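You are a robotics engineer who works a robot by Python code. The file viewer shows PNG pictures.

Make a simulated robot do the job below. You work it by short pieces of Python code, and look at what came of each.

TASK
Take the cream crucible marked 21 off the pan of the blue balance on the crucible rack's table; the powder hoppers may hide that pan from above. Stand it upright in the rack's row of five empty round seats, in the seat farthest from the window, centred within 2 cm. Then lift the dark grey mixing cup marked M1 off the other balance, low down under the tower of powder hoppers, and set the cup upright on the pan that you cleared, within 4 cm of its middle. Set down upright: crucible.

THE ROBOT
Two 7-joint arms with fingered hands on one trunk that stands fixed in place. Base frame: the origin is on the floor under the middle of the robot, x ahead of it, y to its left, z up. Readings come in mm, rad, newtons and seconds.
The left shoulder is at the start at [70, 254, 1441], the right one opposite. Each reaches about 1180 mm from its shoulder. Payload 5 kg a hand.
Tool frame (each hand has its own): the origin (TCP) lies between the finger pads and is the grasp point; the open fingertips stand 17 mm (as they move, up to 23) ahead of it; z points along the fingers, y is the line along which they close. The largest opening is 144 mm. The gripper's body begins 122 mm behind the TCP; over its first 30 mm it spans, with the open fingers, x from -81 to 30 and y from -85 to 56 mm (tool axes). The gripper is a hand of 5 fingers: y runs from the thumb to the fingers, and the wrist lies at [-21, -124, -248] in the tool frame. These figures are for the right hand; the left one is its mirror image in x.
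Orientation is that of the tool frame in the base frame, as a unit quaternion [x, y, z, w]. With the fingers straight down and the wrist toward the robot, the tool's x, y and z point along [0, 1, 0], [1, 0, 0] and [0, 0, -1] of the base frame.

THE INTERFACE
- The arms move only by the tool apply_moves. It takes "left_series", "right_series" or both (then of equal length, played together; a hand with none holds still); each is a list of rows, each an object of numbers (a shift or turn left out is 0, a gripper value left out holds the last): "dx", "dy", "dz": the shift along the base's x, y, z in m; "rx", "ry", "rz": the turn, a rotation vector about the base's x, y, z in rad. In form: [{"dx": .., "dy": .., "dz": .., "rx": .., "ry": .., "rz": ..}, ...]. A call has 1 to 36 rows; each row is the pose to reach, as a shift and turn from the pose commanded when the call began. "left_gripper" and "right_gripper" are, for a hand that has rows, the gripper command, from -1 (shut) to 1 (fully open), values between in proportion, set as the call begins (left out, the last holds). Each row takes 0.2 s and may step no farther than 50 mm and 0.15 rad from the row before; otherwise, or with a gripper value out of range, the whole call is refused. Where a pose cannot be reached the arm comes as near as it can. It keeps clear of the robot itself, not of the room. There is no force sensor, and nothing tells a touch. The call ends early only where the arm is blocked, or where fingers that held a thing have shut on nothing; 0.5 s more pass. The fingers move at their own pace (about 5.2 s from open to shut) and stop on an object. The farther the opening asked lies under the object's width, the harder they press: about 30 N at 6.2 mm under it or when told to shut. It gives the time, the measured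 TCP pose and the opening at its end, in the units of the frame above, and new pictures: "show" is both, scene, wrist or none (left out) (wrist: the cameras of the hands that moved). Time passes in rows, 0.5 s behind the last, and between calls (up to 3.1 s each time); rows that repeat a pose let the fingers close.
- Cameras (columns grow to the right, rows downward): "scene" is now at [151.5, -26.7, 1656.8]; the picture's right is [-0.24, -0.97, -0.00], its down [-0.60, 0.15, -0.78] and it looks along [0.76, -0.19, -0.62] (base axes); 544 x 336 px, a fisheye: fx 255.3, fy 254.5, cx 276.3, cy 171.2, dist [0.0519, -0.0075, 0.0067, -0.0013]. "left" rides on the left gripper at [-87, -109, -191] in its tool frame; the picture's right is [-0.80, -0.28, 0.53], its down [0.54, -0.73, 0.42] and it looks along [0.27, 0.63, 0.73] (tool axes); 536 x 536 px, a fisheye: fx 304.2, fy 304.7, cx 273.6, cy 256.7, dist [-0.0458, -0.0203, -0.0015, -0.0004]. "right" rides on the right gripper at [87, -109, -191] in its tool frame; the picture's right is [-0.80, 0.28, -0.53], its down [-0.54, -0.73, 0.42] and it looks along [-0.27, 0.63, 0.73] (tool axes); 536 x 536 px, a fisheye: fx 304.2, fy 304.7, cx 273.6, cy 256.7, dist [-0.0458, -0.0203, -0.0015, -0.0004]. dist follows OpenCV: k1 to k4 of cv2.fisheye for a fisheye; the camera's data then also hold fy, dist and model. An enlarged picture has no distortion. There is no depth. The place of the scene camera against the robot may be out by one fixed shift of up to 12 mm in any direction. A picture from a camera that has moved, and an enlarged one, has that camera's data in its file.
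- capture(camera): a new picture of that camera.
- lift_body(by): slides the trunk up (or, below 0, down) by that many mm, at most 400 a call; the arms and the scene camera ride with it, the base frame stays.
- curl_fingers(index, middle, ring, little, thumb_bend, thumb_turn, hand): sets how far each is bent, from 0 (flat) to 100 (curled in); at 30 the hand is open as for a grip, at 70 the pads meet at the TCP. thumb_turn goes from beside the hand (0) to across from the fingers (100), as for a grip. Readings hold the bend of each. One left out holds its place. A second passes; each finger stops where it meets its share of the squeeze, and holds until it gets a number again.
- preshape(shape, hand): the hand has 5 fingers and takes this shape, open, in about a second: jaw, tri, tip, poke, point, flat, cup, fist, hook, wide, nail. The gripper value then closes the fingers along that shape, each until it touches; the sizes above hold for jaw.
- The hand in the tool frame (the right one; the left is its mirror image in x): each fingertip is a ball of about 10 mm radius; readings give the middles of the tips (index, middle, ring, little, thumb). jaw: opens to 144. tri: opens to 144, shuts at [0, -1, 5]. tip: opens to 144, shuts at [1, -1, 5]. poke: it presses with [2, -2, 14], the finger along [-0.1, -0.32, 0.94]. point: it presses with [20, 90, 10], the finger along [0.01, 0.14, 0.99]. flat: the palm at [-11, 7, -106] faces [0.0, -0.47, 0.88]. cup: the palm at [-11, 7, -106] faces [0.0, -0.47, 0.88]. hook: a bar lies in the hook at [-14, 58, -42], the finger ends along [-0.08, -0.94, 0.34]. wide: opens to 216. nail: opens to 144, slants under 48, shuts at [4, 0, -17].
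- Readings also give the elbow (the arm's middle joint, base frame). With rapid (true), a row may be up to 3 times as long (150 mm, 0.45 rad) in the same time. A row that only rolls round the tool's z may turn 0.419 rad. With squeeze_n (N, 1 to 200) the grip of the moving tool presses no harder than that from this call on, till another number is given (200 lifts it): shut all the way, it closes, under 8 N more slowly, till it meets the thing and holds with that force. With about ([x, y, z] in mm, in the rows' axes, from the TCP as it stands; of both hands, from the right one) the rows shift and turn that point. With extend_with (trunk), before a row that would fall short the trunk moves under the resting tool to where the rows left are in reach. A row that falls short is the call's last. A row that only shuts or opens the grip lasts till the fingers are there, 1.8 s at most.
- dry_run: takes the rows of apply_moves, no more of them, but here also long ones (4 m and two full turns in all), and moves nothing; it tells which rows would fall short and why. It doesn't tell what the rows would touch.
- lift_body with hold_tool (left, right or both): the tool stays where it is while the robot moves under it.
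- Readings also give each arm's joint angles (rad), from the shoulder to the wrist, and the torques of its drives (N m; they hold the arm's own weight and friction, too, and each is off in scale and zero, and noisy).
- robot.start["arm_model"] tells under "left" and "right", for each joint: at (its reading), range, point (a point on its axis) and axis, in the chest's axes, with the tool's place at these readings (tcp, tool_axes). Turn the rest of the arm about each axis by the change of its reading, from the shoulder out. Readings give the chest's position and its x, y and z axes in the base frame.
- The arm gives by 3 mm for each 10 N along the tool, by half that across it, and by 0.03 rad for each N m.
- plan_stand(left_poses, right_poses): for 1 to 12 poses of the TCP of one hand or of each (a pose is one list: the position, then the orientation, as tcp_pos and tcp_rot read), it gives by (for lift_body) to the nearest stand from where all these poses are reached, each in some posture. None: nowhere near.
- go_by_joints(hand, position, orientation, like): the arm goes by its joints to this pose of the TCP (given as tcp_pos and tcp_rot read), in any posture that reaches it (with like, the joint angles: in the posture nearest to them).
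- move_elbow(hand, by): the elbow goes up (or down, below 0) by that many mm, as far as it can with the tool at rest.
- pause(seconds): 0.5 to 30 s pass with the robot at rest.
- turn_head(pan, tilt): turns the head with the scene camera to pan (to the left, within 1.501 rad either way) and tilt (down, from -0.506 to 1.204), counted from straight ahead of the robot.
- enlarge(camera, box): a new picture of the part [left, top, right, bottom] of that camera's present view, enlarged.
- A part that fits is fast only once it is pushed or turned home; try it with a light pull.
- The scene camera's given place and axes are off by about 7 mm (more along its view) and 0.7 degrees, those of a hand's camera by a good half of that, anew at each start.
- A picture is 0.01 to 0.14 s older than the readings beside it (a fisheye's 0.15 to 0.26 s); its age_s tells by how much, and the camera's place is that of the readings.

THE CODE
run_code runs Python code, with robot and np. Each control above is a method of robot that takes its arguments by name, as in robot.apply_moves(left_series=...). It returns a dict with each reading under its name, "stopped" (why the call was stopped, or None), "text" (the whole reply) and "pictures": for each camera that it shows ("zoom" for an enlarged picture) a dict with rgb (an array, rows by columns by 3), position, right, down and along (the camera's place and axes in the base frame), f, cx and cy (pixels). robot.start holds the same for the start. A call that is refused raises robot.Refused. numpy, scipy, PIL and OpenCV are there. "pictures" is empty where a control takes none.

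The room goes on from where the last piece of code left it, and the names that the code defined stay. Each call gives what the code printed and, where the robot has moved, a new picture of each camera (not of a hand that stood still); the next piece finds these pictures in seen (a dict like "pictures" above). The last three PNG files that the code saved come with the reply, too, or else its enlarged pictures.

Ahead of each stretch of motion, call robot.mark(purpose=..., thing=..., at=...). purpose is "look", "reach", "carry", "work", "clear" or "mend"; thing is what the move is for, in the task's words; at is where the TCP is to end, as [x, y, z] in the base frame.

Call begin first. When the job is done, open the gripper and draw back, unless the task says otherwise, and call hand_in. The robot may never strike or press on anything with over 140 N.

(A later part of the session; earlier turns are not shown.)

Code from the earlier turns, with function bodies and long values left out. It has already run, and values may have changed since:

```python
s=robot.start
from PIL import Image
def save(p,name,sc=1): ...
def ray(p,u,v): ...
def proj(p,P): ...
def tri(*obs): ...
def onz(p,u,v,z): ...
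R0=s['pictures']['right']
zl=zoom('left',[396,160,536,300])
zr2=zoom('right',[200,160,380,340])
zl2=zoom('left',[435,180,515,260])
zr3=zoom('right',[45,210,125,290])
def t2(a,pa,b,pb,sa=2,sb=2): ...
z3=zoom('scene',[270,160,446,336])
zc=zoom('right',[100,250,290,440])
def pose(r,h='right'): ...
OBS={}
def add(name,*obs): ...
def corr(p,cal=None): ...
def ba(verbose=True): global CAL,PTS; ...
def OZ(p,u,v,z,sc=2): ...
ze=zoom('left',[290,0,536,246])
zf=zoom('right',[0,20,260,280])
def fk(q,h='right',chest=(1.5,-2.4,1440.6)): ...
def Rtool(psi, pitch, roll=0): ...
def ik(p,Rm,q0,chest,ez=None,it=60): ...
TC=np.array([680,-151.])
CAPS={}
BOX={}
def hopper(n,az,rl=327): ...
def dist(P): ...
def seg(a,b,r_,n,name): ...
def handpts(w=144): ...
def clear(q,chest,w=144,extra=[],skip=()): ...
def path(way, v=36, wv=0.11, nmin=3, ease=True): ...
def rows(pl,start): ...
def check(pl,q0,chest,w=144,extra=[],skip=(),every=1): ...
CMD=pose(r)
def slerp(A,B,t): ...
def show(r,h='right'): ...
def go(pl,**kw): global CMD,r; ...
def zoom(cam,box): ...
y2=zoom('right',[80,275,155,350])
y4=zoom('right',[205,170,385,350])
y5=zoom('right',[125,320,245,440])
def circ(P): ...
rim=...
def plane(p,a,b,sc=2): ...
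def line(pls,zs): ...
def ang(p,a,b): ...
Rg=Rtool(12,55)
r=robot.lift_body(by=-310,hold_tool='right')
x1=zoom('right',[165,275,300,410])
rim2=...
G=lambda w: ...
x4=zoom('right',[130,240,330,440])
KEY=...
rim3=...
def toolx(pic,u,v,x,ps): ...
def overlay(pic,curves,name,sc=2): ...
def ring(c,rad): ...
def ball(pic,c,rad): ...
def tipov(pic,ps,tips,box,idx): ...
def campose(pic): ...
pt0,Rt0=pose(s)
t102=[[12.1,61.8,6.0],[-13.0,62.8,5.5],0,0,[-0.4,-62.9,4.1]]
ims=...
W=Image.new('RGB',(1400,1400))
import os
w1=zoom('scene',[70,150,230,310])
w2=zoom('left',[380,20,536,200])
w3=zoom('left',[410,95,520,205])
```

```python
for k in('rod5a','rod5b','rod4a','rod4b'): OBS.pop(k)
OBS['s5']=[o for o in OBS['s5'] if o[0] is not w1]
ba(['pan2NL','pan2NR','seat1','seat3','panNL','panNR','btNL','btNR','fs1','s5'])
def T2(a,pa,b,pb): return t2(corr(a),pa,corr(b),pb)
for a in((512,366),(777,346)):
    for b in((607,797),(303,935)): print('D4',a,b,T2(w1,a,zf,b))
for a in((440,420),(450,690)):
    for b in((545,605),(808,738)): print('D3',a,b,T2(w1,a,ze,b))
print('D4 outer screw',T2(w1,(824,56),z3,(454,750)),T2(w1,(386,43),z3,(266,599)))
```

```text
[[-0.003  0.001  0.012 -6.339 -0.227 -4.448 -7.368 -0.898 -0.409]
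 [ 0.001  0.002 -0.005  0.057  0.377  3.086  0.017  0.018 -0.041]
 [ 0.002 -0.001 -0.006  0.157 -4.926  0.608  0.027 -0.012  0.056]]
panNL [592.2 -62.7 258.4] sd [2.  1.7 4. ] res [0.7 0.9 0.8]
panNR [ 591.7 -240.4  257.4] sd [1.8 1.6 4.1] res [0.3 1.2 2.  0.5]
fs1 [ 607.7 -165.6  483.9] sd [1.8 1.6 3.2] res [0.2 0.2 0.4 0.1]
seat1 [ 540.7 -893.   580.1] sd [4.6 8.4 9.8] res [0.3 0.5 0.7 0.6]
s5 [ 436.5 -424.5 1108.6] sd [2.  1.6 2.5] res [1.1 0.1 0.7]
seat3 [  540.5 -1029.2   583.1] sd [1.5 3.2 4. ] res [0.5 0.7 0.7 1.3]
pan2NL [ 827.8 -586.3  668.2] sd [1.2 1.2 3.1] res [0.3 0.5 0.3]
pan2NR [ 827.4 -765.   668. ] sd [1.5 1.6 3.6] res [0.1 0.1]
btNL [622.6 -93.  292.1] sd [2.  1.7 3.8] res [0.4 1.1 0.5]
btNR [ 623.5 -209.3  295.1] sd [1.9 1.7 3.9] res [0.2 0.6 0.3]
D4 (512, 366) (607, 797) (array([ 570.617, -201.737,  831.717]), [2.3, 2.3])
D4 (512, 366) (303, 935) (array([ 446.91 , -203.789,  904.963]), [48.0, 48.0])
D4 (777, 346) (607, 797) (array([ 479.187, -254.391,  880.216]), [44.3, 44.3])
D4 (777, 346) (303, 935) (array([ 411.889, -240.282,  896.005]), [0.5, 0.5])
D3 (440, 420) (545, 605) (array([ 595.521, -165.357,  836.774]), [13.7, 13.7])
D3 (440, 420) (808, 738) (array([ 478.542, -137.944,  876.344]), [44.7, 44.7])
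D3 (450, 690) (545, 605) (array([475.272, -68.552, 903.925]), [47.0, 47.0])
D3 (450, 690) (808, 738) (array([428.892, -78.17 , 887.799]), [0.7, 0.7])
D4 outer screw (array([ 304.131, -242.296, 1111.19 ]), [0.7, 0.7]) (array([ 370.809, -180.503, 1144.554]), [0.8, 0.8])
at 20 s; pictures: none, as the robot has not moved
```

```python
CYL={}
def hopper(n,az,rl):
    u=np.array([np.cos(np.radians(az)),np.sin(np.radians(az))]);f=lambda r_,z:np.r_[TC+u*r_,z]
    CAPS.pop('hop%d'%n,None)
    CYL['hop%d'%n]=(f(rl-109,915),f(rl+4,1143),65);CYL['cone%d'%n]=(f(rl-140,855),f(rl-109,915),48)
    CAPS['mot%d'%n]=(f(rl+12,1155),f(rl+78,1270),24);CAPS['tube%d'%n]=(f(32,490),f(rl-140,855),16)
hopper(2,124,360);hopper(3,160,345);hopper(4,-165,339);hopper(5,-132,320);hopper(6,-87.5,354);hopper(7,-52,360)
_dist=dist
def dist(P):
    out=_dist(P)
    for n,(a,b,r_) in CYL.items():
        L=np.linalg.norm(b-a);u=(b-a)/L;t=(P-a)@u;dr=np.linalg.norm(P-a-t[:,None]*u,axis=1)-r_;da=np.maximum(-t,t-L)
        out[n]=np.hypot(np.maximum(dr,0),np.maximum(da,0))+np.minimum(np.maximum(dr,da),0)
    return out
BOX['bracket']=([494,-578,650],[552,-365,695])
for dz in(0,-70):
  ch=np.array(r['chest position'])+[0,0,dz];q0=r['right_joint angles']
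  for f_ in np.linspace(0,1,5): q0,e=ik(*CMD,q0,np.array(r['chest position'])+[0,0,dz*f_])
  for psi,pit in((35,80),(55,82),(70,85)):
    Rg2=Rtool(psi,pit);print(dz,psi,pit)
    pl=path([CMD,(np.array([880,-738,745.]),slerp(Rg,Rg2,.2)),(np.array([915,-716,765.]),slerp(Rg,Rg2,.8)),(np.array([941,-702,755.]),Rg2),(np.array([946,-700,704.]),Rg2)])
    q=check(pl,q0,ch,90,every=3)
```

```text
0 35 80
0 [ 884. -735.  723.] elb [ 325. -473.  803.] [ 0.57  0.47  0.27  1.23 -0.01 -1.1   1.14]  [(27, 'bal2', 'fing'), (59, 'bal2f', 'fing'), (68, 'bracket', 'fore')]
3 [ 894. -729.  761.] elb [ 357. -500.  852.] [ 0.71  0.54  0.15  1.15  0.08 -1.24  0.9 ]  [(71, 'bal2', 'fing'), (79, 'hop6', 'fore'), (94, 'hop4', 'upper')]
6 [ 944. -701.  739.] elb [ 420. -483.  916.] [ 0.93  0.51 -0.02  0.82  0.06 -1.18  0.7 ]  [(39, 'hop6', 'fore'), (47, 'hop5', 'upper'), (52, 'bal2', 'fing')]
8 [ 946. -700.  704.] elb [ 420. -478.  910.] [ 0.92  0.5  -0.02  0.76  0.06 -1.11  0.71]  [(16, 'bal2', 'fing'), (47, 'hop5', 'upper'), (47, 'hop6', 'fore')]
0 55 82
0 [ 885. -735.  720.] elb [ 323. -473.  802.] [ 0.57  0.47  0.28  1.23 -0.   -1.09  1.14]  [(24, 'bal2', 'fing'), (56, 'bal2f', 'fing'), (66, 'bracket', 'fore')]
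3 [ 883. -736.  754.] elb [ 331. -509.  835.] [ 0.63  0.56  0.2   1.2   0.17 -1.16  0.86]  [(64, 'bal2', 'fing'), (98, 'bal2f', 'thumb'), (102, 'bracket', 'fore')]
6 [ 907. -721.  765.] elb [ 366. -521.  882.] [ 0.77  0.6   0.07  1.04  0.29 -1.18  0.55]  [(77, 'bal2', 'fing'), (91, 'hop4', 'upper'), (92, 'hop6', 'fore')]
9 [ 944. -701.  738.] elb [ 415. -504.  932.] [ 0.95  0.57 -0.05  0.75  0.34 -1.1   0.28]  [(51, 'bal2', 'fing'), (54, 'hop5', 'upper'), (64, 'hop4', 'upper')]
11 [ 946. -700.  704.] elb [ 417. -498.  928.] [ 0.95  0.55 -0.06  0.69  0.34 -1.03  0.27]  [(17, 'bal2', 'fing'), (52, 'hop5', 'upper'), (63, 'hop4', 'upper')]
0 70 85
0 [ 885. -734.  718.] elb [ 323. -473.  801.] [ 0.57  0.47  0.28  1.22 -0.   -1.08  1.14]  [(23, 'bal2', 'fing'), (55, 'bal2f', 'fing'), (65, 'bracket', 'fore')]
3 [ 881. -737.  750.] elb [ 322. -511.  830.] [ 0.6   0.57  0.21  1.21  0.2  -1.13  0.84]  [(61, 'bal2', 'fing'), (93, 'bal2f', 'thumb'), (99, 'bracket', 'fore')]
6 [ 896. -728.  762.] elb [ 345. -532.  871.] [ 0.71  0.63  0.1   1.09  0.38 -1.14  0.51]  [(74, 'bal2', 'thumb'), (99, 'hop4', 'upper'), (103, 'bal2f', 'thumb')]
9 [ 921. -713.  764.] elb [ 387. -530.  921.] [ 0.89  0.64 -0.03  0.87  0.49 -1.14  0.15]  [(79, 'bal2', 'thumb'), (81, 'hop4', 'upper'), (88, 'hop5', 'upper')]
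12 [ 946. -700.  716.] elb [ 425. -507.  955.] [ 1.02  0.58 -0.1   0.59  0.52 -1.02 -0.08]  [(29, 'bal2', 'fing'), (41, 'hop5', 'upper'), (58, 'hop4', 'upper')]
13 [ 946. -700.  704.] elb [ 426. -505.  955.] [ 1.02  0.58 -0.1   0.56  0.52 -1.   -0.09]  [(18, 'bal2', 'fing'), (40, 'hop5', 'upper'), (57, 'hop4', 'upper')]
-70 35 80
0 [ 884. -735.  723.] elb [ 340. -483.  752.] [ 0.63  0.49  0.27  1.3   0.   -1.23  1.12]  [(27, 'bal2', 'fing'), (32, 'bracket', 'fore'), (59, 'bal2f', 'fing')]
3 [ 894. -729.  761.] elb [ 373. -508.  806.] [ 0.78  0.56  0.14  1.19  0.08 -1.35  0.87]  [(71, 'bal2', 'fing'), (80, 'bracket', 'fore'), (83, 'hop6', 'fore')]
6 [ 944. -701.  739.] elb [ 428. -490.  868.] [ 0.98  0.53 -0.03  0.88  0.07 -1.29  0.68]  [(49, 'hop6', 'fore'), (52, 'bal2', 'fing'), (68, 'hop5', 'upper')]
8 [ 946. -700.  704.] elb [ 425. -486.  857.] [ 0.96  0.52 -0.03  0.85  0.07 -1.24  0.69]  [(16, 'bal2', 'fing'), (59, 'hop6', 'fore'), (72, 'hop5', 'upper')]
-70 55 82
0 [ 885. -735.  720.] elb [ 338. -483.  750.] [ 0.62  0.49  0.27  1.3   0.01 -1.21  1.11]  [(24, 'bal2', 'fing'), (30, 'bracket', 'fore'), (56, 'bal2f', 'fing')]
3 [ 883. -736.  754.] elb [ 347. -516.  787.] [ 0.7   0.58  0.2   1.25  0.17 -1.28  0.84]  [(64, 'bal2', 'fing'), (69, 'bracket', 'fore'), (98, 'bal2f', 'thumb')]
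6 [ 907. -721.  765.] elb [ 380. -526.  836.] [ 0.84  0.62  0.07  1.08  0.28 -1.29  0.54]  [(77, 'bal2', 'fing'), (97, 'hop6', 'fore'), (102, 'bracket', 'fore')]
9 [ 944. -701.  738.] elb [ 422. -510.  883.] [ 1.01  0.58 -0.05  0.82  0.33 -1.22  0.29]  [(51, 'bal2', 'fing'), (76, 'hop5', 'upper'), (77, 'hop6', 'fore')]
11 [ 946. -700.  704.] elb [ 420. -506.  873.] [ 0.98  0.57 -0.05  0.78  0.33 -1.16  0.28]  [(17, 'bal2', 'fing'), (79, 'hop5', 'upper'), (86, 'hop6', 'fore')]
-70 70 85
0 [ 885. -734.  718.] elb [ 337. -482.  749.] [ 0.62  0.49  0.27  1.3   0.01 -1.21  1.11]  [(23, 'bal2', 'fing'), (29, 'bracket', 'fore'), (55, 'bal2f', 'fing')]
3 [ 881. -737.  750.] elb [ 339. -519.  781.] [ 0.67  0.59  0.21  1.26  0.2  -1.25  0.82]  [(61, 'bal2', 'fing'), (64, 'bracket', 'fore'), (93, 'bal2f', 'thumb')]
6 [ 896. -728.  762.] elb [ 360. -537.  823.] [ 0.78  0.64  0.11  1.13  0.36 -1.26  0.5 ]  [(74, 'bal2', 'thumb'), (99, 'bracket', 'fore'), (103, 'bal2f', 'thumb')]
9 [ 921. -713.  764.] elb [ 398. -535.  874.] [ 0.95  0.65 -0.02  0.92  0.47 -1.25  0.16]  [(79, 'bal2', 'thumb'), (103, 'hop6', 'fore'), (104, 'hop4', 'upper')]
12 [ 946. -700.  716.] elb [ 426. -515.  899.] [ 1.05  0.6  -0.09  0.69  0.49 -1.15 -0.04]  [(29, 'bal2', 'fing'), (71, 'hop5', 'upper'), (86, 'hop4', 'upper')]
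13 [ 946. -700.  704.] elb [ 426. -513.  896.] [ 1.04  0.6  -0.09  0.67  0.49 -1.13 -0.05]  [(18, 'bal2', 'fing'), (71, 'hop5', 'upper'), (86, 'hop4', 'upper')]
at 20 s; pictures: none, as the robot has not moved
```

```python
Rg2=Rtool(42,84)
robot.mark(purpose="mend",thing="cream crucible marked 21",at=[946,-700,704])
pl=path([CMD,(np.array([886,-735,745.]),slerp(Rg,Rg2,.25)),(np.array([912,-718,764.]),slerp(Rg,Rg2,.75)),(np.array([944,-701,757.]),Rg2)],v=16,wv=.065)
print(len(pl),robot.dry_run(right_series=rows(pl,CMD))['text'])
go(pl,right_gripper=G(92))
v1=zoom('right',[180,230,340,390])
p,Rm=pose(r);cv=[(ball(v1,p+Rm@r['right_fingertips'][i],10),'red') for i in (0,1,4)]
cv+=[(ring([946,-700,727],31),'green'),(ring([946,-700,667],22),'green')]
overlay(v1,cv,'a.png')
```

```text
14 every row is in reach
right fingertips at the last pose, as now bent (base frame): [[958.0, -696.0, 754.0], [940.0, -712.0, 751.0], [906.0, -721.0, 832.0], [892.0, -731.0, 841.0], [938.0, -692.0, 753.0]]
t 23.8 stopped None tcp [ 945.3 -702.4  758.7] err [ 1.3 -1.4  1.7] [-0.003  0.003  0.   ] w 92.5 bend [44.0, 44.0, 95.0, 96.0, 44.0, 99.0]
 elbow [425.4, -486.9, 928.0] q [0.97, 0.525, -0.042, 0.81, 0.099, -1.211, 0.55] chest [5.0, -0.4, 1130.2] 
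 tips [[12.4, 55.8, 6.3], [-11.7, 55.6, 5.3], [-35.3, -9.4, -79.0], [-51.7, -12.7, -87.3], [-0.2, -57.8, 3.7]] 
 tau [49.87, 13.2, 3.51, 18.11, -0.93, 2.06, 0.03]
at 24 s; pictures: scene, right, a.png
```

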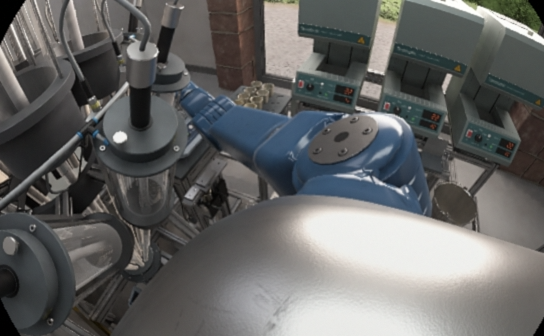

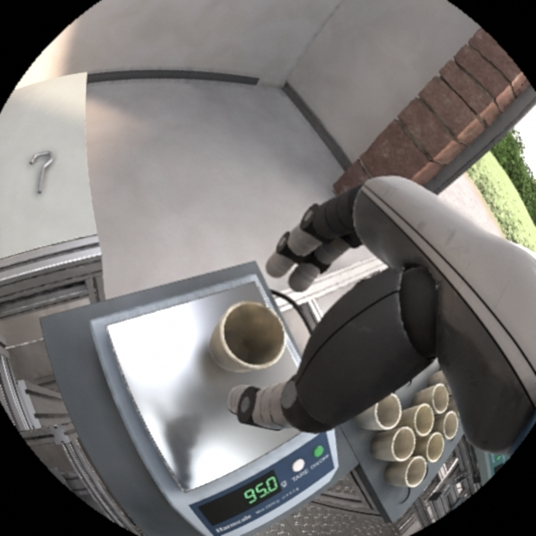

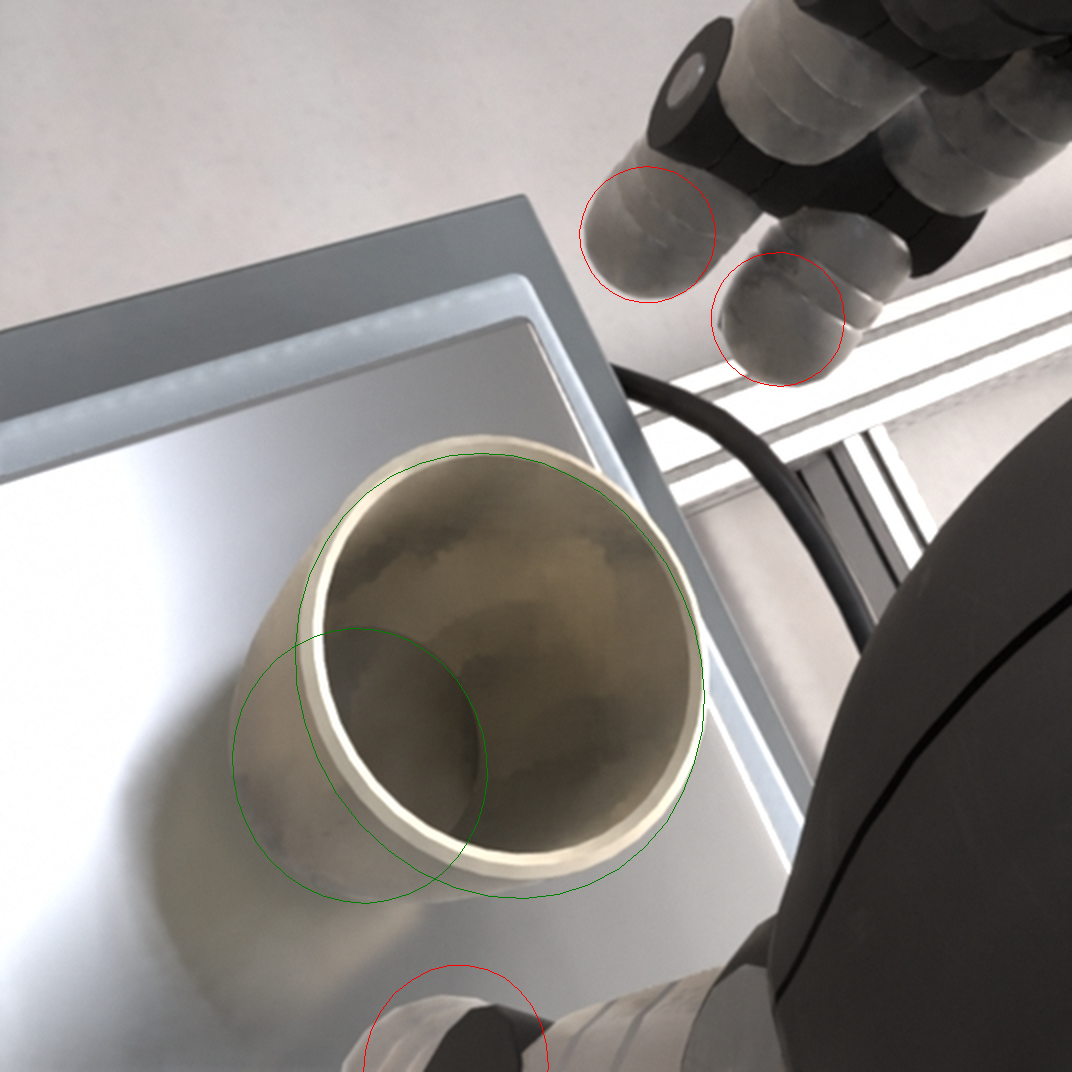

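```python
rim4=[(298,630),(315,546),(360,483),(420,445),(480,434),(550,447),(620,486),(675,556),(703,660),(690,760),(640,835),(570,873),(520,879),(440,859),(370,805),(320,730)]
add('pan2FR',(v1,529,316));add('tabFR',(v1,524,194));ba(['pan2FR','pan2NR','tabFR','seat1'])
for z in(720,725,730,735): print(z,circ([OZ(x4,*a,z) for a in rim3]),circ([OZ(v1,*a,z) for a in rim4]))
v2=zoom('right',[170,400,350,536]);save(v2,'a.png',2)
v3=zoom('right',[355,365,485,510]);save(v3,'b.png',2)
```

```text
[[-0.002  0.001  0.011 -6.742  0.756 -4.262 -6.982 -1.505 -2.269]
 [ 0.001  0.002 -0.005  0.998  1.029  4.484 -0.002  0.007 -0.083]
 [ 0.003 -0.    -0.007 -1.202 -4.177  2.893  0.044  0.003  0.112]]
seat1 [ 541.7 -893.8  577.6] sd [4.6 8.4 9.8] res [0.3 0.5 0.7 0.7]
pan2NR [ 828.9 -765.6  665.7] sd [1.4 1.6 3.5] res [0.2 0.3]
pan2FR [1010.9 -767.4  661.5] sd [1.5 1.5 2.3] res [0.7 1.1 1.1 1.4]
tabFR [1070.6 -843.8  568.9] sd [1.9 1.9 2.9] res [0.8 1.6 1.1 0.9]
720 (array([ 950.2, -701.3]), np.float64(31.9), 0.21) (array([ 949.4, -704.3]), np.float64(31.8), 0.22)
725 (array([ 947.2, -699.7]), np.float64(31.0), 0.21) (array([ 948.9, -701.7]), np.float64(31.1), 0.21)
730 (array([ 944.2, -698.1]), np.float64(30.3), 0.19) (array([ 948.4, -699. ]), np.float64(30.4), 0.2)
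735 (array([ 941.3, -696.5]), np.float64(29.4), 0.19) (array([ 948. , -696.3]), np.float64(29.7), 0.2)
at 24 s; pictures: a.png, b.png
```

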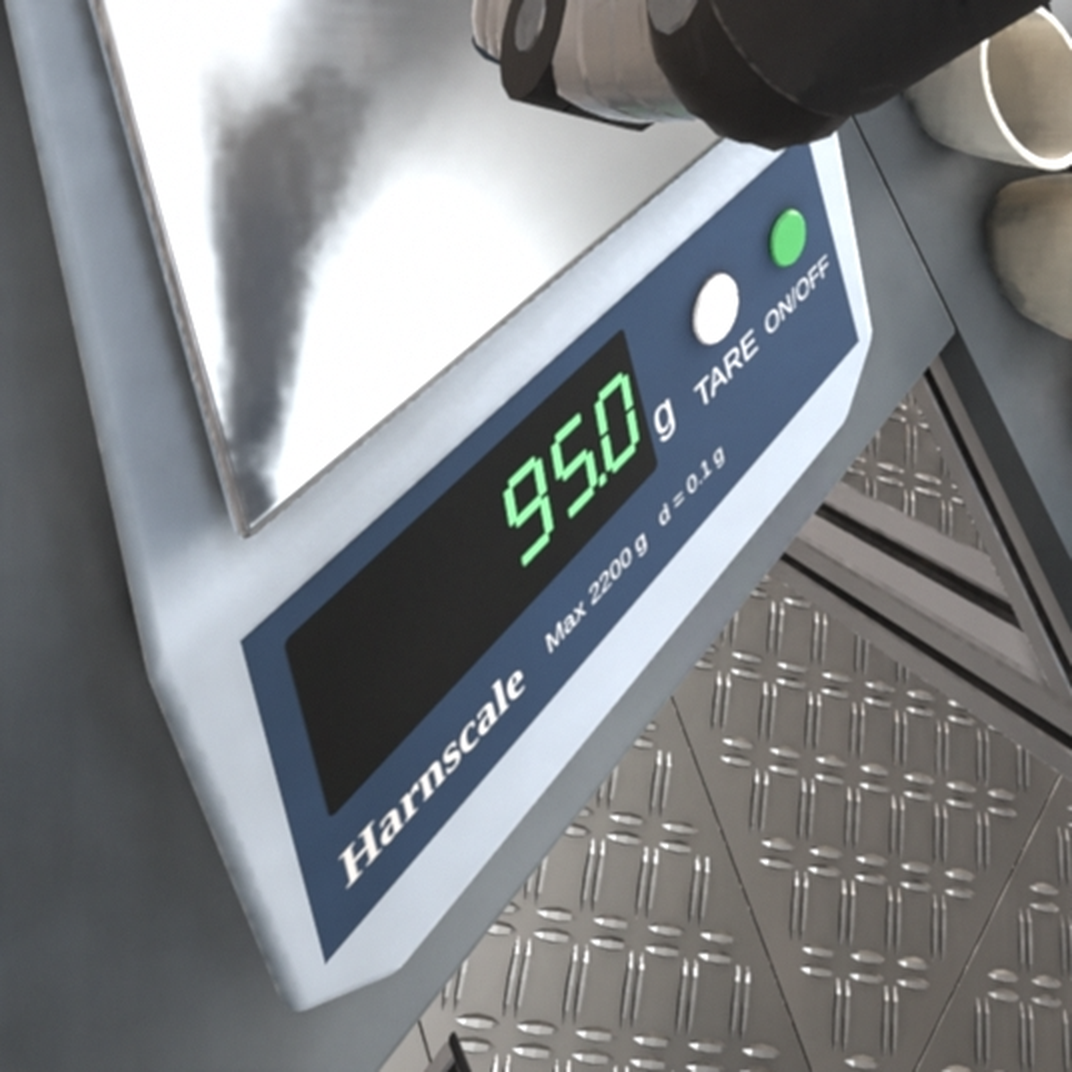

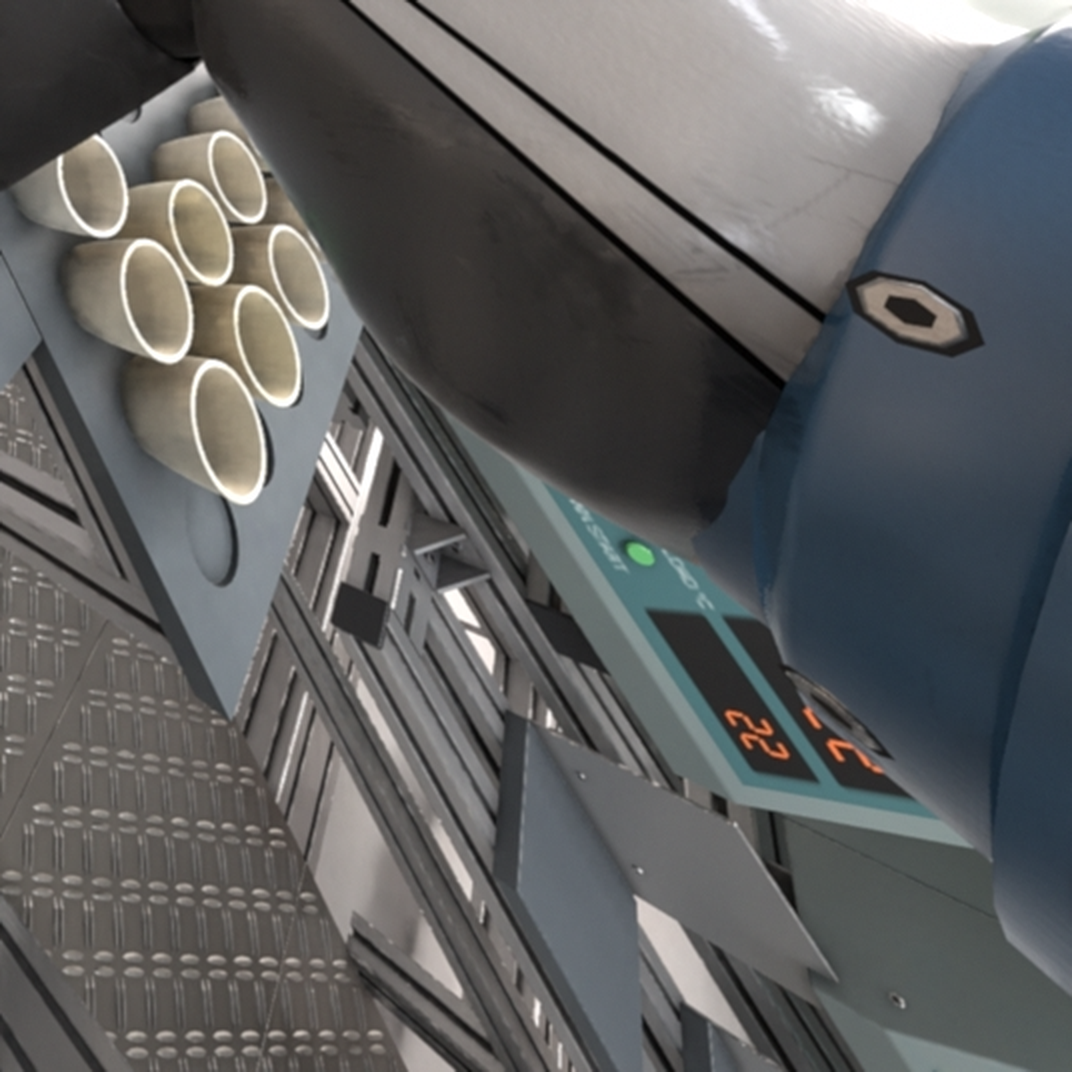

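```python
add('pan2NL',(v2,247,531));add('panelTL',(v2,241,640));add('dispBL',(v2,331,817));add('dispBR',(v2,658,467));add('panelBL',(v2,326,963));add('tare2',(v2,716,308));add('green2',(v2,789,237));add('tabjoin',(v2,957,331))
add('seat1',(v3,213,537));add('rackc',(v3,231,720));add('rim21',(v3,229,429));add('rim31',(v3,157,299));add('rim41',(v3,93,184));add('fSTART',(v3,639,553))
ba(KEY+['tabjoin'])
for z in(715,720,725,730): print(z,circ([OZ(x4,*a,z) for a in rim3]),circ([OZ(v1,*a,z) for a in rim4]),'|',circ([OZ(y2,*a,z) for a in rim]),circ([OZ(x1,*a,z) for a in rim2]))
```

```text
[[-0.002  0.001  0.011 -7.078  1.776 -3.437 -5.881 -2.742 -4.689]
 [ 0.002  0.002 -0.005  2.312  1.661  6.598 -0.02  -0.011 -0.131]
 [ 0.002 -0.    -0.007 -2.198 -3.33   6.994  0.057  0.03   0.18 ]]
panNR [ 593.  -242.2  252. ] sd [1.9 1.5 4. ] res [0.3 1.3 1.7 0.6]
cruc [ 889.6 -731.4  728. ] sd [10.4  4.6 11. ] res [4.7 1.5 0.1]
seat1 [ 542.5 -893.7  574.5] sd [1.2 1.4 2. ] res [0.3 0.9 1.1 0.5 0.4]
rackc [ 493.9 -843.9  572.7] sd [1.3 1.4 2. ] res [2.4 2.3 0.8 0.8 0.9]
s5 [ 438.5 -425.2 1102.2] sd [2.  1.4 1.6] res [1.4 0.2 0.7]
seat3 [  543.5 -1033.1   575.2] sd [1.2 3.1 3.4] res [0.6 0.7 0.9 1.2]
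tabjoin [ 689.4 -842.3  573.2] sd [1.  1.3 2.1] res [0.4 0.1 0.1]
tare2 [ 786.8 -719.1  637.8] sd [0.8 1.1 1.8] res [0.7 0.3 0.9 0.4 0.7]
dispBL [ 763.  -590.3  626.8] sd [0.9 1.  1.7] res [1.3 0.5 0.1 0.3 0.2]
pan2FL [1006.  -586.3  665.2] sd [4.8 1.5 4.3] res [2.3 1.2]
rim21 [ 615.5 -895.7  630.4] sd [1.  1.4 2. ] res [1.2 0.2 0.4]
pan2NL [ 831.3 -587.8  661.7] sd [0.9 1.1 1.8] res [0.1 0.1 0.4 0.4]
pan2NR [ 830.7 -766.8  661.8] sd [1.3 1.6 3.1] res [0.3 0.4]
pan2FR [1011.3 -767.7  659.5] sd [1.3 1.4 2.1] res [0.5 0.7 1.  1.1]
tabFR [1070.6 -843.6  567.3] sd [1.8 1.8 2.7] res [0.5 1.2 0.9 0.6]
fUP [  340.6 -1225.4   683.5] sd [1.8 3.  2.7] res [0.9 1.2]
rim31 [ 687.7 -895.   630.2] sd [1.  1.4 2. ] res [0.8 0.4 0.4]
rim41 [ 759.1 -894.9  629.9] sd [0.9 1.5 2. ] res [1.  0.3 0.2]
715 (array([ 952.8, -702.8]), np.float64(32.0), 0.21) (array([ 950.2, -706.3]), np.float64(31.9), 0.22) | (array([ 902.6, -738. ]), np.float64(31.6), 0.17) (array([ 895.9, -737.1]), np.float64(31.8), 0.28)
720 (array([ 949.8, -701.2]), np.float64(31.2), 0.2) (array([ 949.7, -703.6]), np.float64(31.2), 0.22) | (array([ 897.9, -736. ]), np.float64(31.1), 0.18) (array([ 893.8, -735.4]), np.float64(31.2), 0.27)
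725 (array([ 946.9, -699.6]), np.float64(30.4), 0.2) (array([ 949.2, -700.9]), np.float64(30.6), 0.22) | (array([ 893.1, -734.1]), np.float64(30.6), 0.18) (array([ 891.7, -733.6]), np.float64(30.6), 0.25)
730 (array([ 943.9, -698. ]), np.float64(29.6), 0.2) (array([ 948.8, -698.2]), np.float64(29.9), 0.22) | (array([ 888.2, -732.2]), np.float64(30.1), 0.17) (array([ 889.6, -731.9]), np.float64(30.0), 0.26)
at 24 s; pictures: none, as the robot has not moved
```

```python
BOX['bal2']=([803,-780,570],[1020,-574,661]);BOX['rack']=([493,-1215,0],[806,-842,574]);BOX['crucs']=([584,-1205,570],[790,-864,631]);BOX['bal2f']=([719,-780,570],[808,-574,646]);BOX['table']=([688,-843,0],[1072,-495,573])
pg=np.array([948.3,-701.7,699.5])
go(path([CMD,(pg,Rg2)],v=20),right_gripper=G(80))
go([CMD],right_gripper=G(47),squeeze_n=12)
v4=zoom('right',[200,200,360,380])
p,Rm=pose(r);cv=[(ball(v4,p+Rm@r['right_fingertips'][i],10),'red') for i in (0,1,4)]
cv+=[(ring([949.7,-702.5,720],31.2),'green'),(ring([949.7,-702.5,661],22),'green')]
overlay(v4,cv,'a.png')
```

```text
t 25.8 stopped None tcp [ 949.4 -700.4  701.7] err [1.1 1.3 2.2] [-0.003  0.003 -0.004] w 79.5 bend [48.0, 48.0, 95.0, 96.0, 48.0, 100.0]
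 elbow [423.0, -477.5, 923.4] q [0.955, 0.504, -0.045, 0.71, 0.086, -1.098, 0.564] chest [5.0, -0.4, 1130.2] 
 tips [[12.3, 50.0, 5.2], [-11.6, 49.9, 5.2], [-36.3, -10.2, -78.8], [-51.9, -12.1, -88.2], [-0.1, -51.4, 4.3]] 
 tau [51.31, 13.89, 1.82, 18.22, -0.9, 1.91, -0.04]
t 27.5 stopped None tcp [ 949.4 -700.5  701.4] err [1.1 1.2 1.9] [-0.003  0.003 -0.004] w 50.6 bend [56.0, 56.0, 98.0, 99.0, 56.0, 100.0]
 elbow [423.0, -477.5, 923.4] q [0.955, 0.504, -0.045, 0.709, 0.086, -1.098, 0.564] chest [5.0, -0.4, 1130.2] 
 tips [[11.8, 34.8, 4.5], [-11.5, 36.7, 5.6], [-35.5, -10.2, -84.6], [-51.0, -9.6, -93.5], [0.3, -34.8, 3.5]] 
 tau [52.76, 13.31, 3.37, 18.36, -0.83, 2.13, 0.03]
at 28 s; pictures: scene, right, a.png
```

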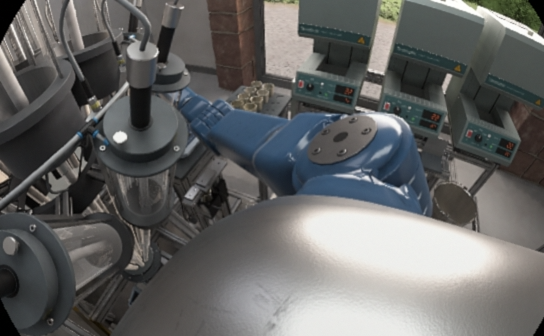

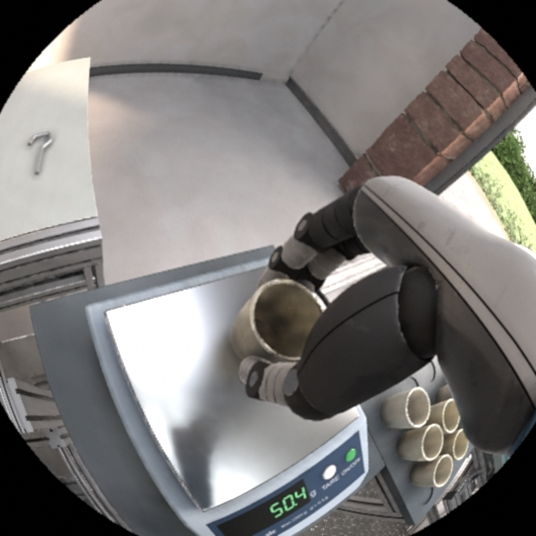

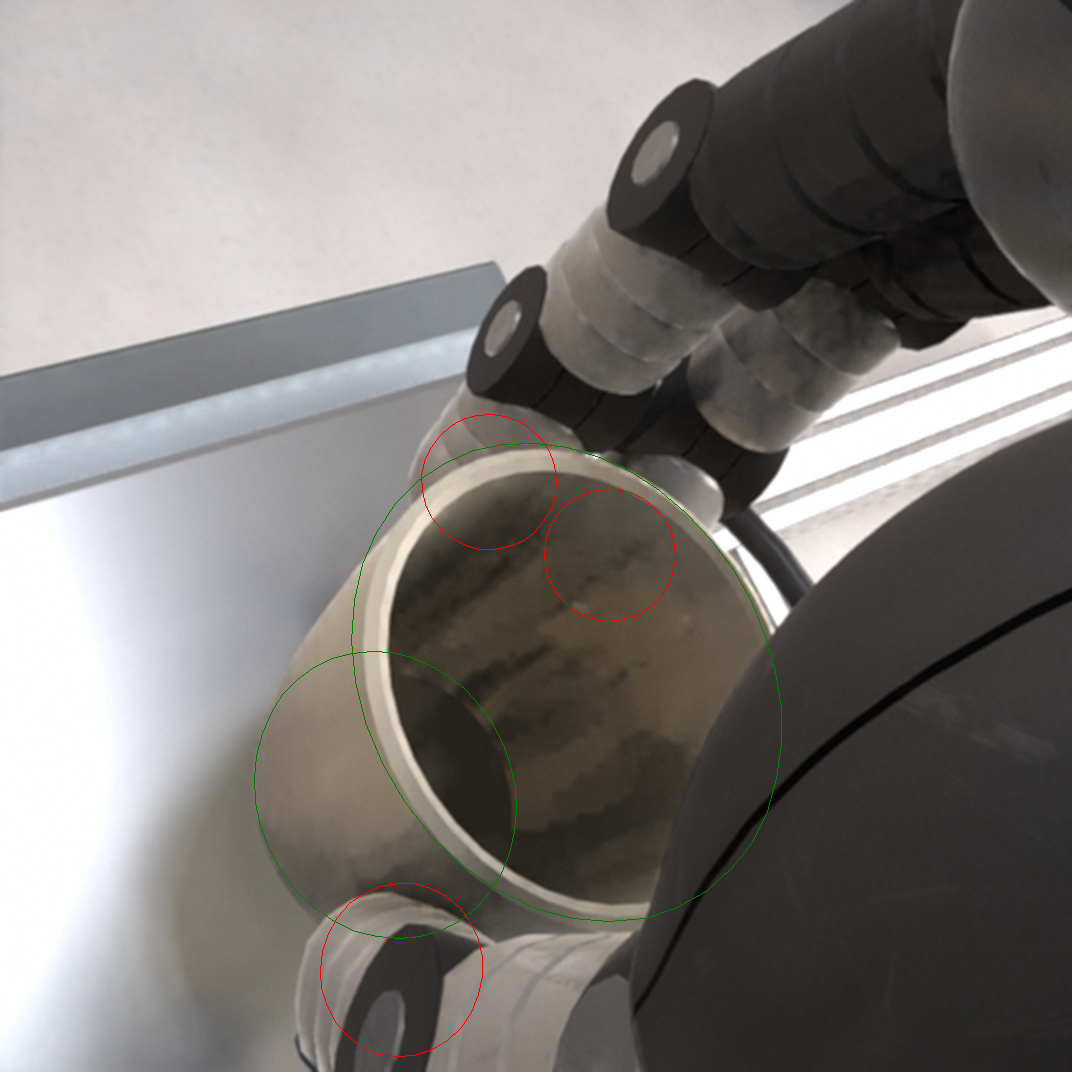

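```python
Rs=Rtool(-6,84)
PG=pose(r)
pl=path([CMD,(pg+[-2,-1,32],Rg2),(np.array([860,-750,750.]),slerp(Rg2,Rs,.2)),(np.array([620,-862,725.]),slerp(Rg2,Rs,.85)),(np.array([542,-894,688.]),Rs)],v=32,wv=.1)
q=check(pl,r['right_joint angles'],r['chest position'],52,extra=[(np.array([0,0,15.]),27,'cruc')],every=2)
d=robot.dry_run(right_series=rows(pl,CMD))['text'];print(d)
if d.startswith('every row'):
    robot.mark(purpose="carry",thing="cream crucible marked 21",at=[542,-894,611])
    go(pl)
    v5=zoom('right',[170,230,350,410])
    p,Rm=pose(r);T=lambda X:p+Rm@PG[1].T@(np.array(X)-PG[0])
    cv=[([T(a) for a in ring([949.7,-702.5,720],31.2)],'green'),([T(a) for a in ring([949.7,-702.5,661],22)],'green'),(ring(PTS['seat1'],23.3),'red'),(ring(PTS['rim21'],31),'blue'),(ring(PTS['seat2'],23.3),'red')]
    overlay(v5,cv,'a.png')
    v6=zoom('scene',[215,70,295,150]);overlay(v6,cv,'b.png')
```

```text
0 [ 948. -702.  710.] elb [ 429. -479.  926.] [ 0.96  0.51 -0.04  0.7   0.09 -1.1   0.55]  [(7, 'bal2', 'cruc'), (36, 'hop5', 'upper'), (44, 'hop6', 'fore')]
2 [ 923. -716.  743.] elb [ 410. -494.  913.] [ 0.91  0.54 -0.02  0.86  0.1  -1.22  0.58]  [(40, 'bal2', 'cruc'), (52, 'hop6', 'fore'), (60, 'hop5', 'upper')]
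4 [ 870. -745.  750.] elb [ 371. -516.  883.] [ 0.78  0.6   0.04  1.04  0.09 -1.33  0.67]  [(47, 'bal2', 'cruc'), (79, 'hop6', 'fore'), (82, 'bal2f', 'cruc')]
6 [ 815. -773.  749.] elb [ 332. -534.  860.] [ 0.67  0.64  0.11  1.18  0.07 -1.42  0.76]  [(46, 'bal2', 'cruc'), (61, 'bal2f', 'cruc'), (101, 'hop6', 'fore')]
8 [ 759. -799.  745.] elb [ 296. -546.  841.] [ 0.56  0.66  0.18  1.29  0.05 -1.49  0.85]  [(56, 'bal2', 'cruc'), (59, 'bal2f', 'cruc'), (92, 'crucs', 'cruc')]
10 [ 704. -825.  739.] elb [ 261. -555.  826.] [ 0.46  0.68  0.26  1.38  0.02 -1.56  0.94]  [(64, 'bal2f', 'cruc'), (74, 'crucs', 'cruc'), (98, 'bal2', 'cruc')]
12 [ 648. -850.  730.] elb [ 226. -561.  813.] [ 0.35  0.69  0.35  1.45 -0.01 -1.61  1.01]  [(58, 'crucs', 'cruc'), (93, 'bal2f', 'cruc'), (114, 'rack', 'cruc')]
14 [ 593. -873.  716.] elb [ 191. -564.  801.] [ 0.25  0.69  0.44  1.5  -0.02 -1.63  1.06]  [(43, 'crucs', 'cruc'), (100, 'rack', 'cruc'), (135, 'table', 'cruc')]
16 [ 550. -891.  693.] elb [ 162. -561.  789.] [ 0.17  0.68  0.52  1.52 -0.03 -1.62  1.09]  [(30, 'crucs', 'cruc'), (77, 'rack', 'cruc'), (141, 'hop4', 'upper')]
17 [ 542. -894.  688.] elb [ 156. -560.  786.] [ 0.15  0.68  0.53  1.52 -0.03 -1.62  1.09]  [(31, 'crucs', 'cruc'), (72, 'rack', 'cruc'), (142, 'hop4', 'upper')]
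every row is in reach
right fingertips at the last pose, as now bent (base frame): [[551.0, -929.0, 686.0], [528.0, -928.0, 683.0], [501.0, -878.0, 771.0], [484.0, -876.0, 778.0], [547.0, -858.0, 685.0]]
t 31.8 stopped None tcp [ 542.2 -892.1  688.2] err [0.2 1.9 0.2] [-0.004  0.005  0.   ] w 49.4 bend [56.0, 56.0, 100.0, 100.0, 57.0, 100.0]
 elbow [152.7, -560.9, 786.5] q [0.148, 0.682, 0.518, 1.532, -0.033, -1.628, 1.107] chest [2.0, -2.4, 1131.4] 
 tips [[11.8, 34.8, 4.5], [-11.5, 36.7, 5.6], [-35.3, -5.7, -93.1], [-52.4, -6.9, -100.4], [0.2, -34.2, 3.9]] 
 tau [23.8, 33.86, 7.53, 15.79, -2.05, 1.36, 0.06]
at 32 s; pictures: scene, right, a.png, b.png
```

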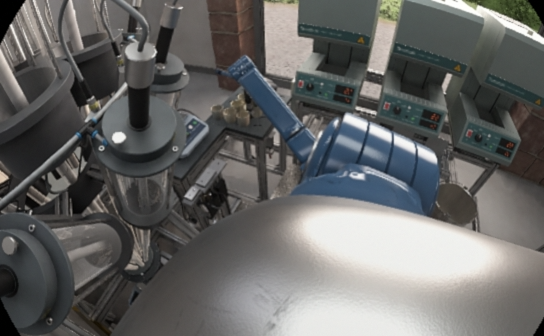

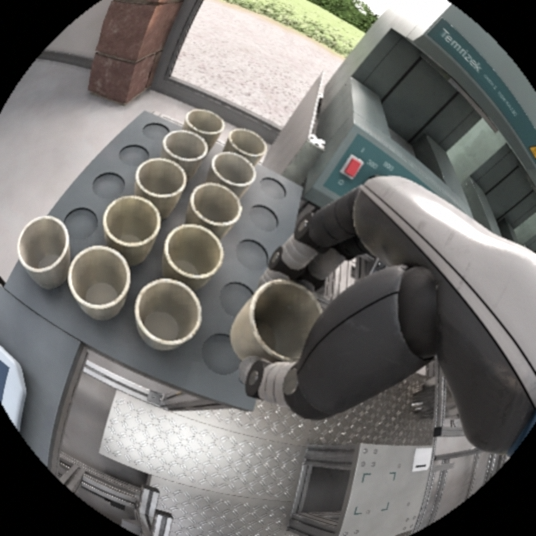

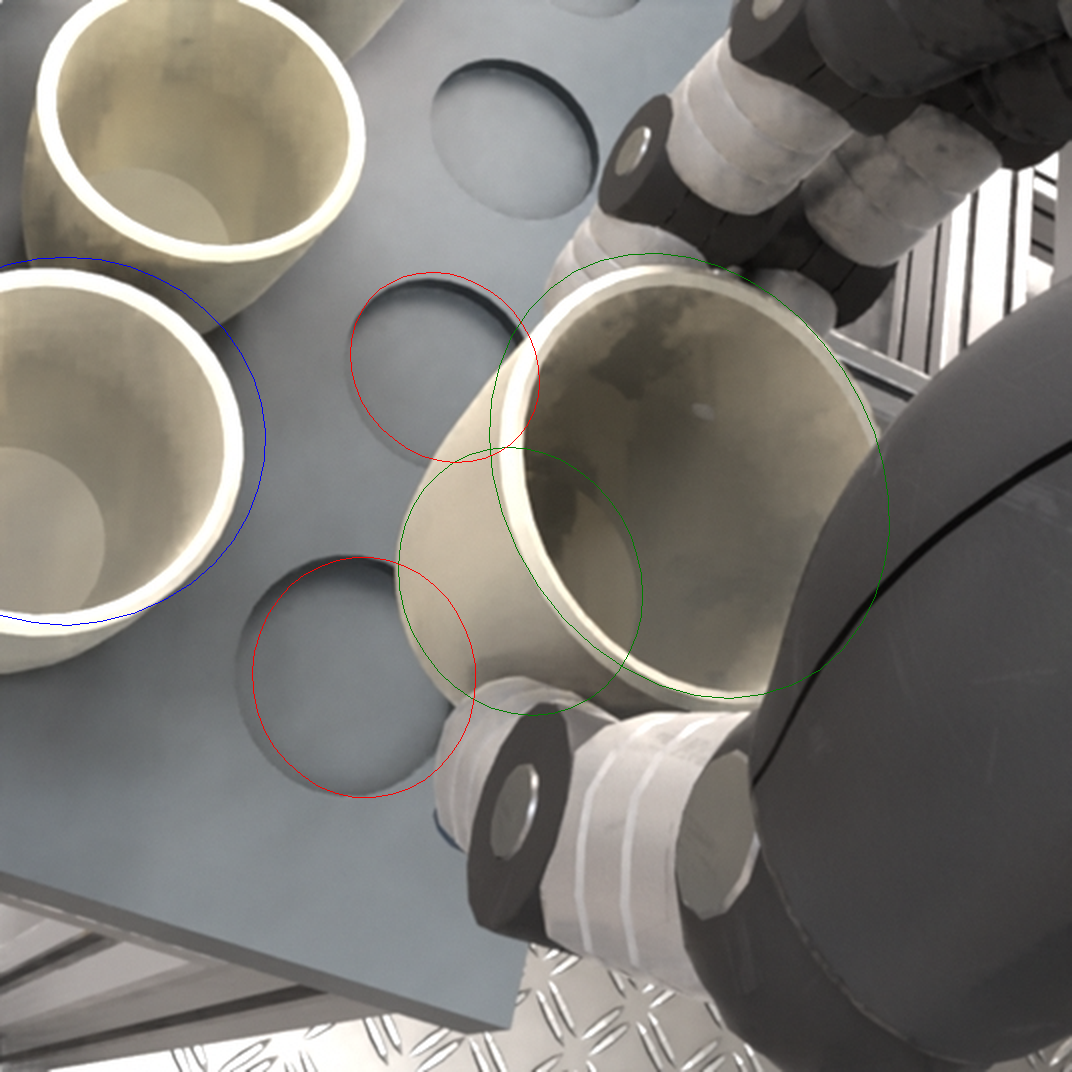

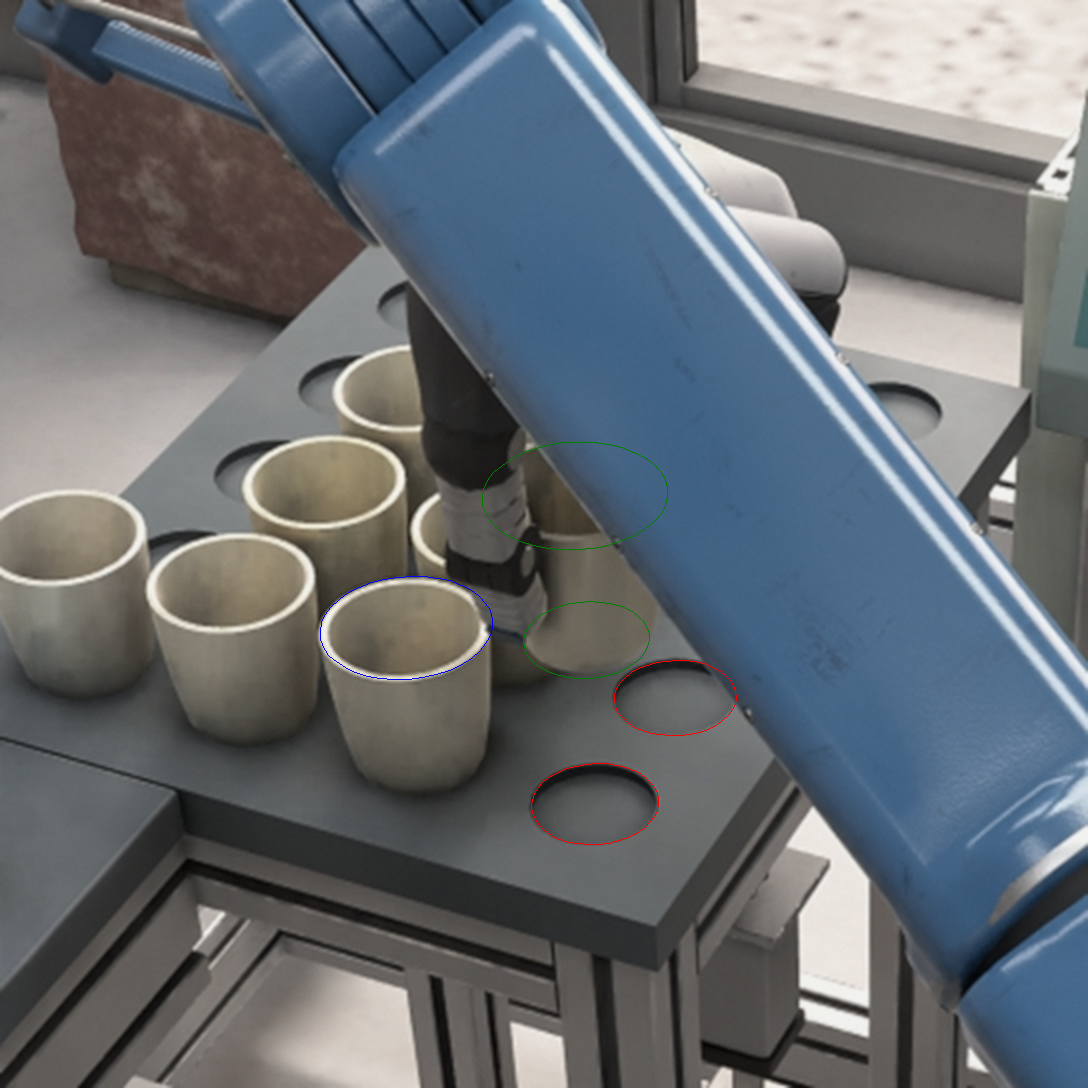

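```python
seatp=[(237,675),(250,618),(290,572),(348,554),(390,562),(434,755),(395,786),(345,795),(290,778),(250,730)]
for z in(571,574.5,578): print('seat',z,circ([OZ(v5,*a,z) for a in seatp]),circ([OZ(v5,*a,z) for a in((429,118),(450,73),(495,58),(560,82),(598,155),(582,202),(535,219),(465,190))]),OZ(v6,594,803,z))
nb=[(0,272),(50,267),(140,294),(210,355),(244,450),(220,545),(150,610),(40,636)]
for z in(628,631,634): print('nb rim',z,circ([OZ(v5,*a,z) for a in nb]))
for z in(572,575,578): print('nb bottom',z,circ([OZ(v5,*a,z) for a in((0,447),(45,456),(85,487),(105,535),(98,578),(82,602))]))
hr=[(500,435),(515,357),(560,298),(620,269),(680,263),(760,285),(830,340),(872,410),(512,520),(550,600),(610,665),(690,700)]
for z in(704,707,710): print('held rim',z,circ([OZ(v5,*a,z) for a in hr]))
for z in(649,652,655): print('held bottom',z,circ([OZ(v5,*a,z) for a in((545,468),(575,490),(603,527),(620,570),(625,605),(620,638))]))
print(pose(r)[0],T([949.7,-702.5,661]))
```

```text
seat 571 (array([ 544.7, -894.3]), np.float64(23.6), 0.13) (array([  545.5, -1034.9]), np.float64(23.7), 0.16) [ 545.2 -897.7  571. ]
seat 574.5 (array([ 545.5, -893.2]), np.float64(23.4), 0.12) (array([  546.4, -1032.3]), np.float64(23.4), 0.2) [ 543.1 -893.9  574.5]
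seat 578 (array([ 546.4, -892.1]), np.float64(23.1), 0.11) (array([  547.3, -1029.5]), np.float64(23.1), 0.18) [ 540.9 -890.1  578. ]
nb rim 628 (array([ 617.9, -893.2]), np.float64(31.1), 0.4)
nb rim 631 (array([ 618. , -892.1]), np.float64(30.7), 0.37)
nb rim 634 (array([ 618. , -890.9]), np.float64(30.3), 0.38)
nb bottom 572 (array([ 617.6, -893.1]), np.float64(18.9), 0.16)
nb bottom 575 (array([ 617.7, -892.2]), np.float64(18.8), 0.13)
nb bottom 578 (array([ 617.8, -891.1]), np.float64(18.7), 0.14)
held rim 704 (array([ 537.4, -894.5]), np.float64(32.1), 0.35)
held rim 707 (array([ 538.9, -892.9]), np.float64(31.6), 0.35)
held rim 710 (array([ 540.3, -891.2]), np.float64(31.0), 0.34)
held bottom 649 (array([ 545. , -890.1]), np.float64(22.7), 0.1)
held bottom 652 (array([ 546. , -888.9]), np.float64(22.4), 0.09)
held bottom 655 (array([ 547. , -887.7]), np.float64(22.1), 0.08)
[ 542.2 -892.1  688.2] [ 540.891 -893.862  647.809]
at 32 s; pictures: none, as the robot has not moved
```

```python
p,Rm=pose(r);CT=Rm.T@(np.array([540.4,-892,709.5])-p);UP=Rm.T@np.array([0,0,1.]);print(CT,UP)
go(path([CMD,(np.array([545.8,-895.2,621.]),Rs)],v=22))
def crucov():
    p,Rm=pose(r);c=p+Rm@CT;b=c-Rm@UP*60;print('rim',c,'foot',b)
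    cv=[(ring(c,31),'green'),(ring(b,21.5),'green'),(ring(PTS['seat1'],23.3),'red'),(ring(PTS['rim21'],31),'blue')]
    a=zoom('right',[170,230,350,410]);overlay(a,cv,'a.png')
    b=zoom('scene',[232,103,282,153]);save(b,'b.png',2);overlay(b,cv,'c.png');return a,b
v7,v8=crucov()
```

```text
[  0.345   0.19  -21.373] [ 0.1    0.005 -0.995]
t 33.4 stopped None tcp [ 544.4 -895.1  622.7] err [-1.4  0.1  1.7] [-0.004  0.005  0.   ] w 49.4 bend [56.0, 56.0, 100.0, 100.0, 57.0, 100.0]
 elbow [150.4, -545.0, 772.7] q [0.134, 0.635, 0.503, 1.443, -0.068, -1.508, 1.138] chest [2.0, -2.4, 1131.4] 
 tips [[11.8, 34.8, 4.5], [-11.5, 36.7, 5.6], [-35.3, -5.7, -93.1], [-52.4, -6.9, -100.4], [0.2, -34.2, 3.9]] 
 tau [22.64, 31.62, 7.91, 17.61, -2.18, 1.48, 0.2]
rim [ 542.6 -895.   644. ] foot [ 542.6 -895.   584. ]
at 33 s; pictures: scene, right, a.png, b.png, c.png
```

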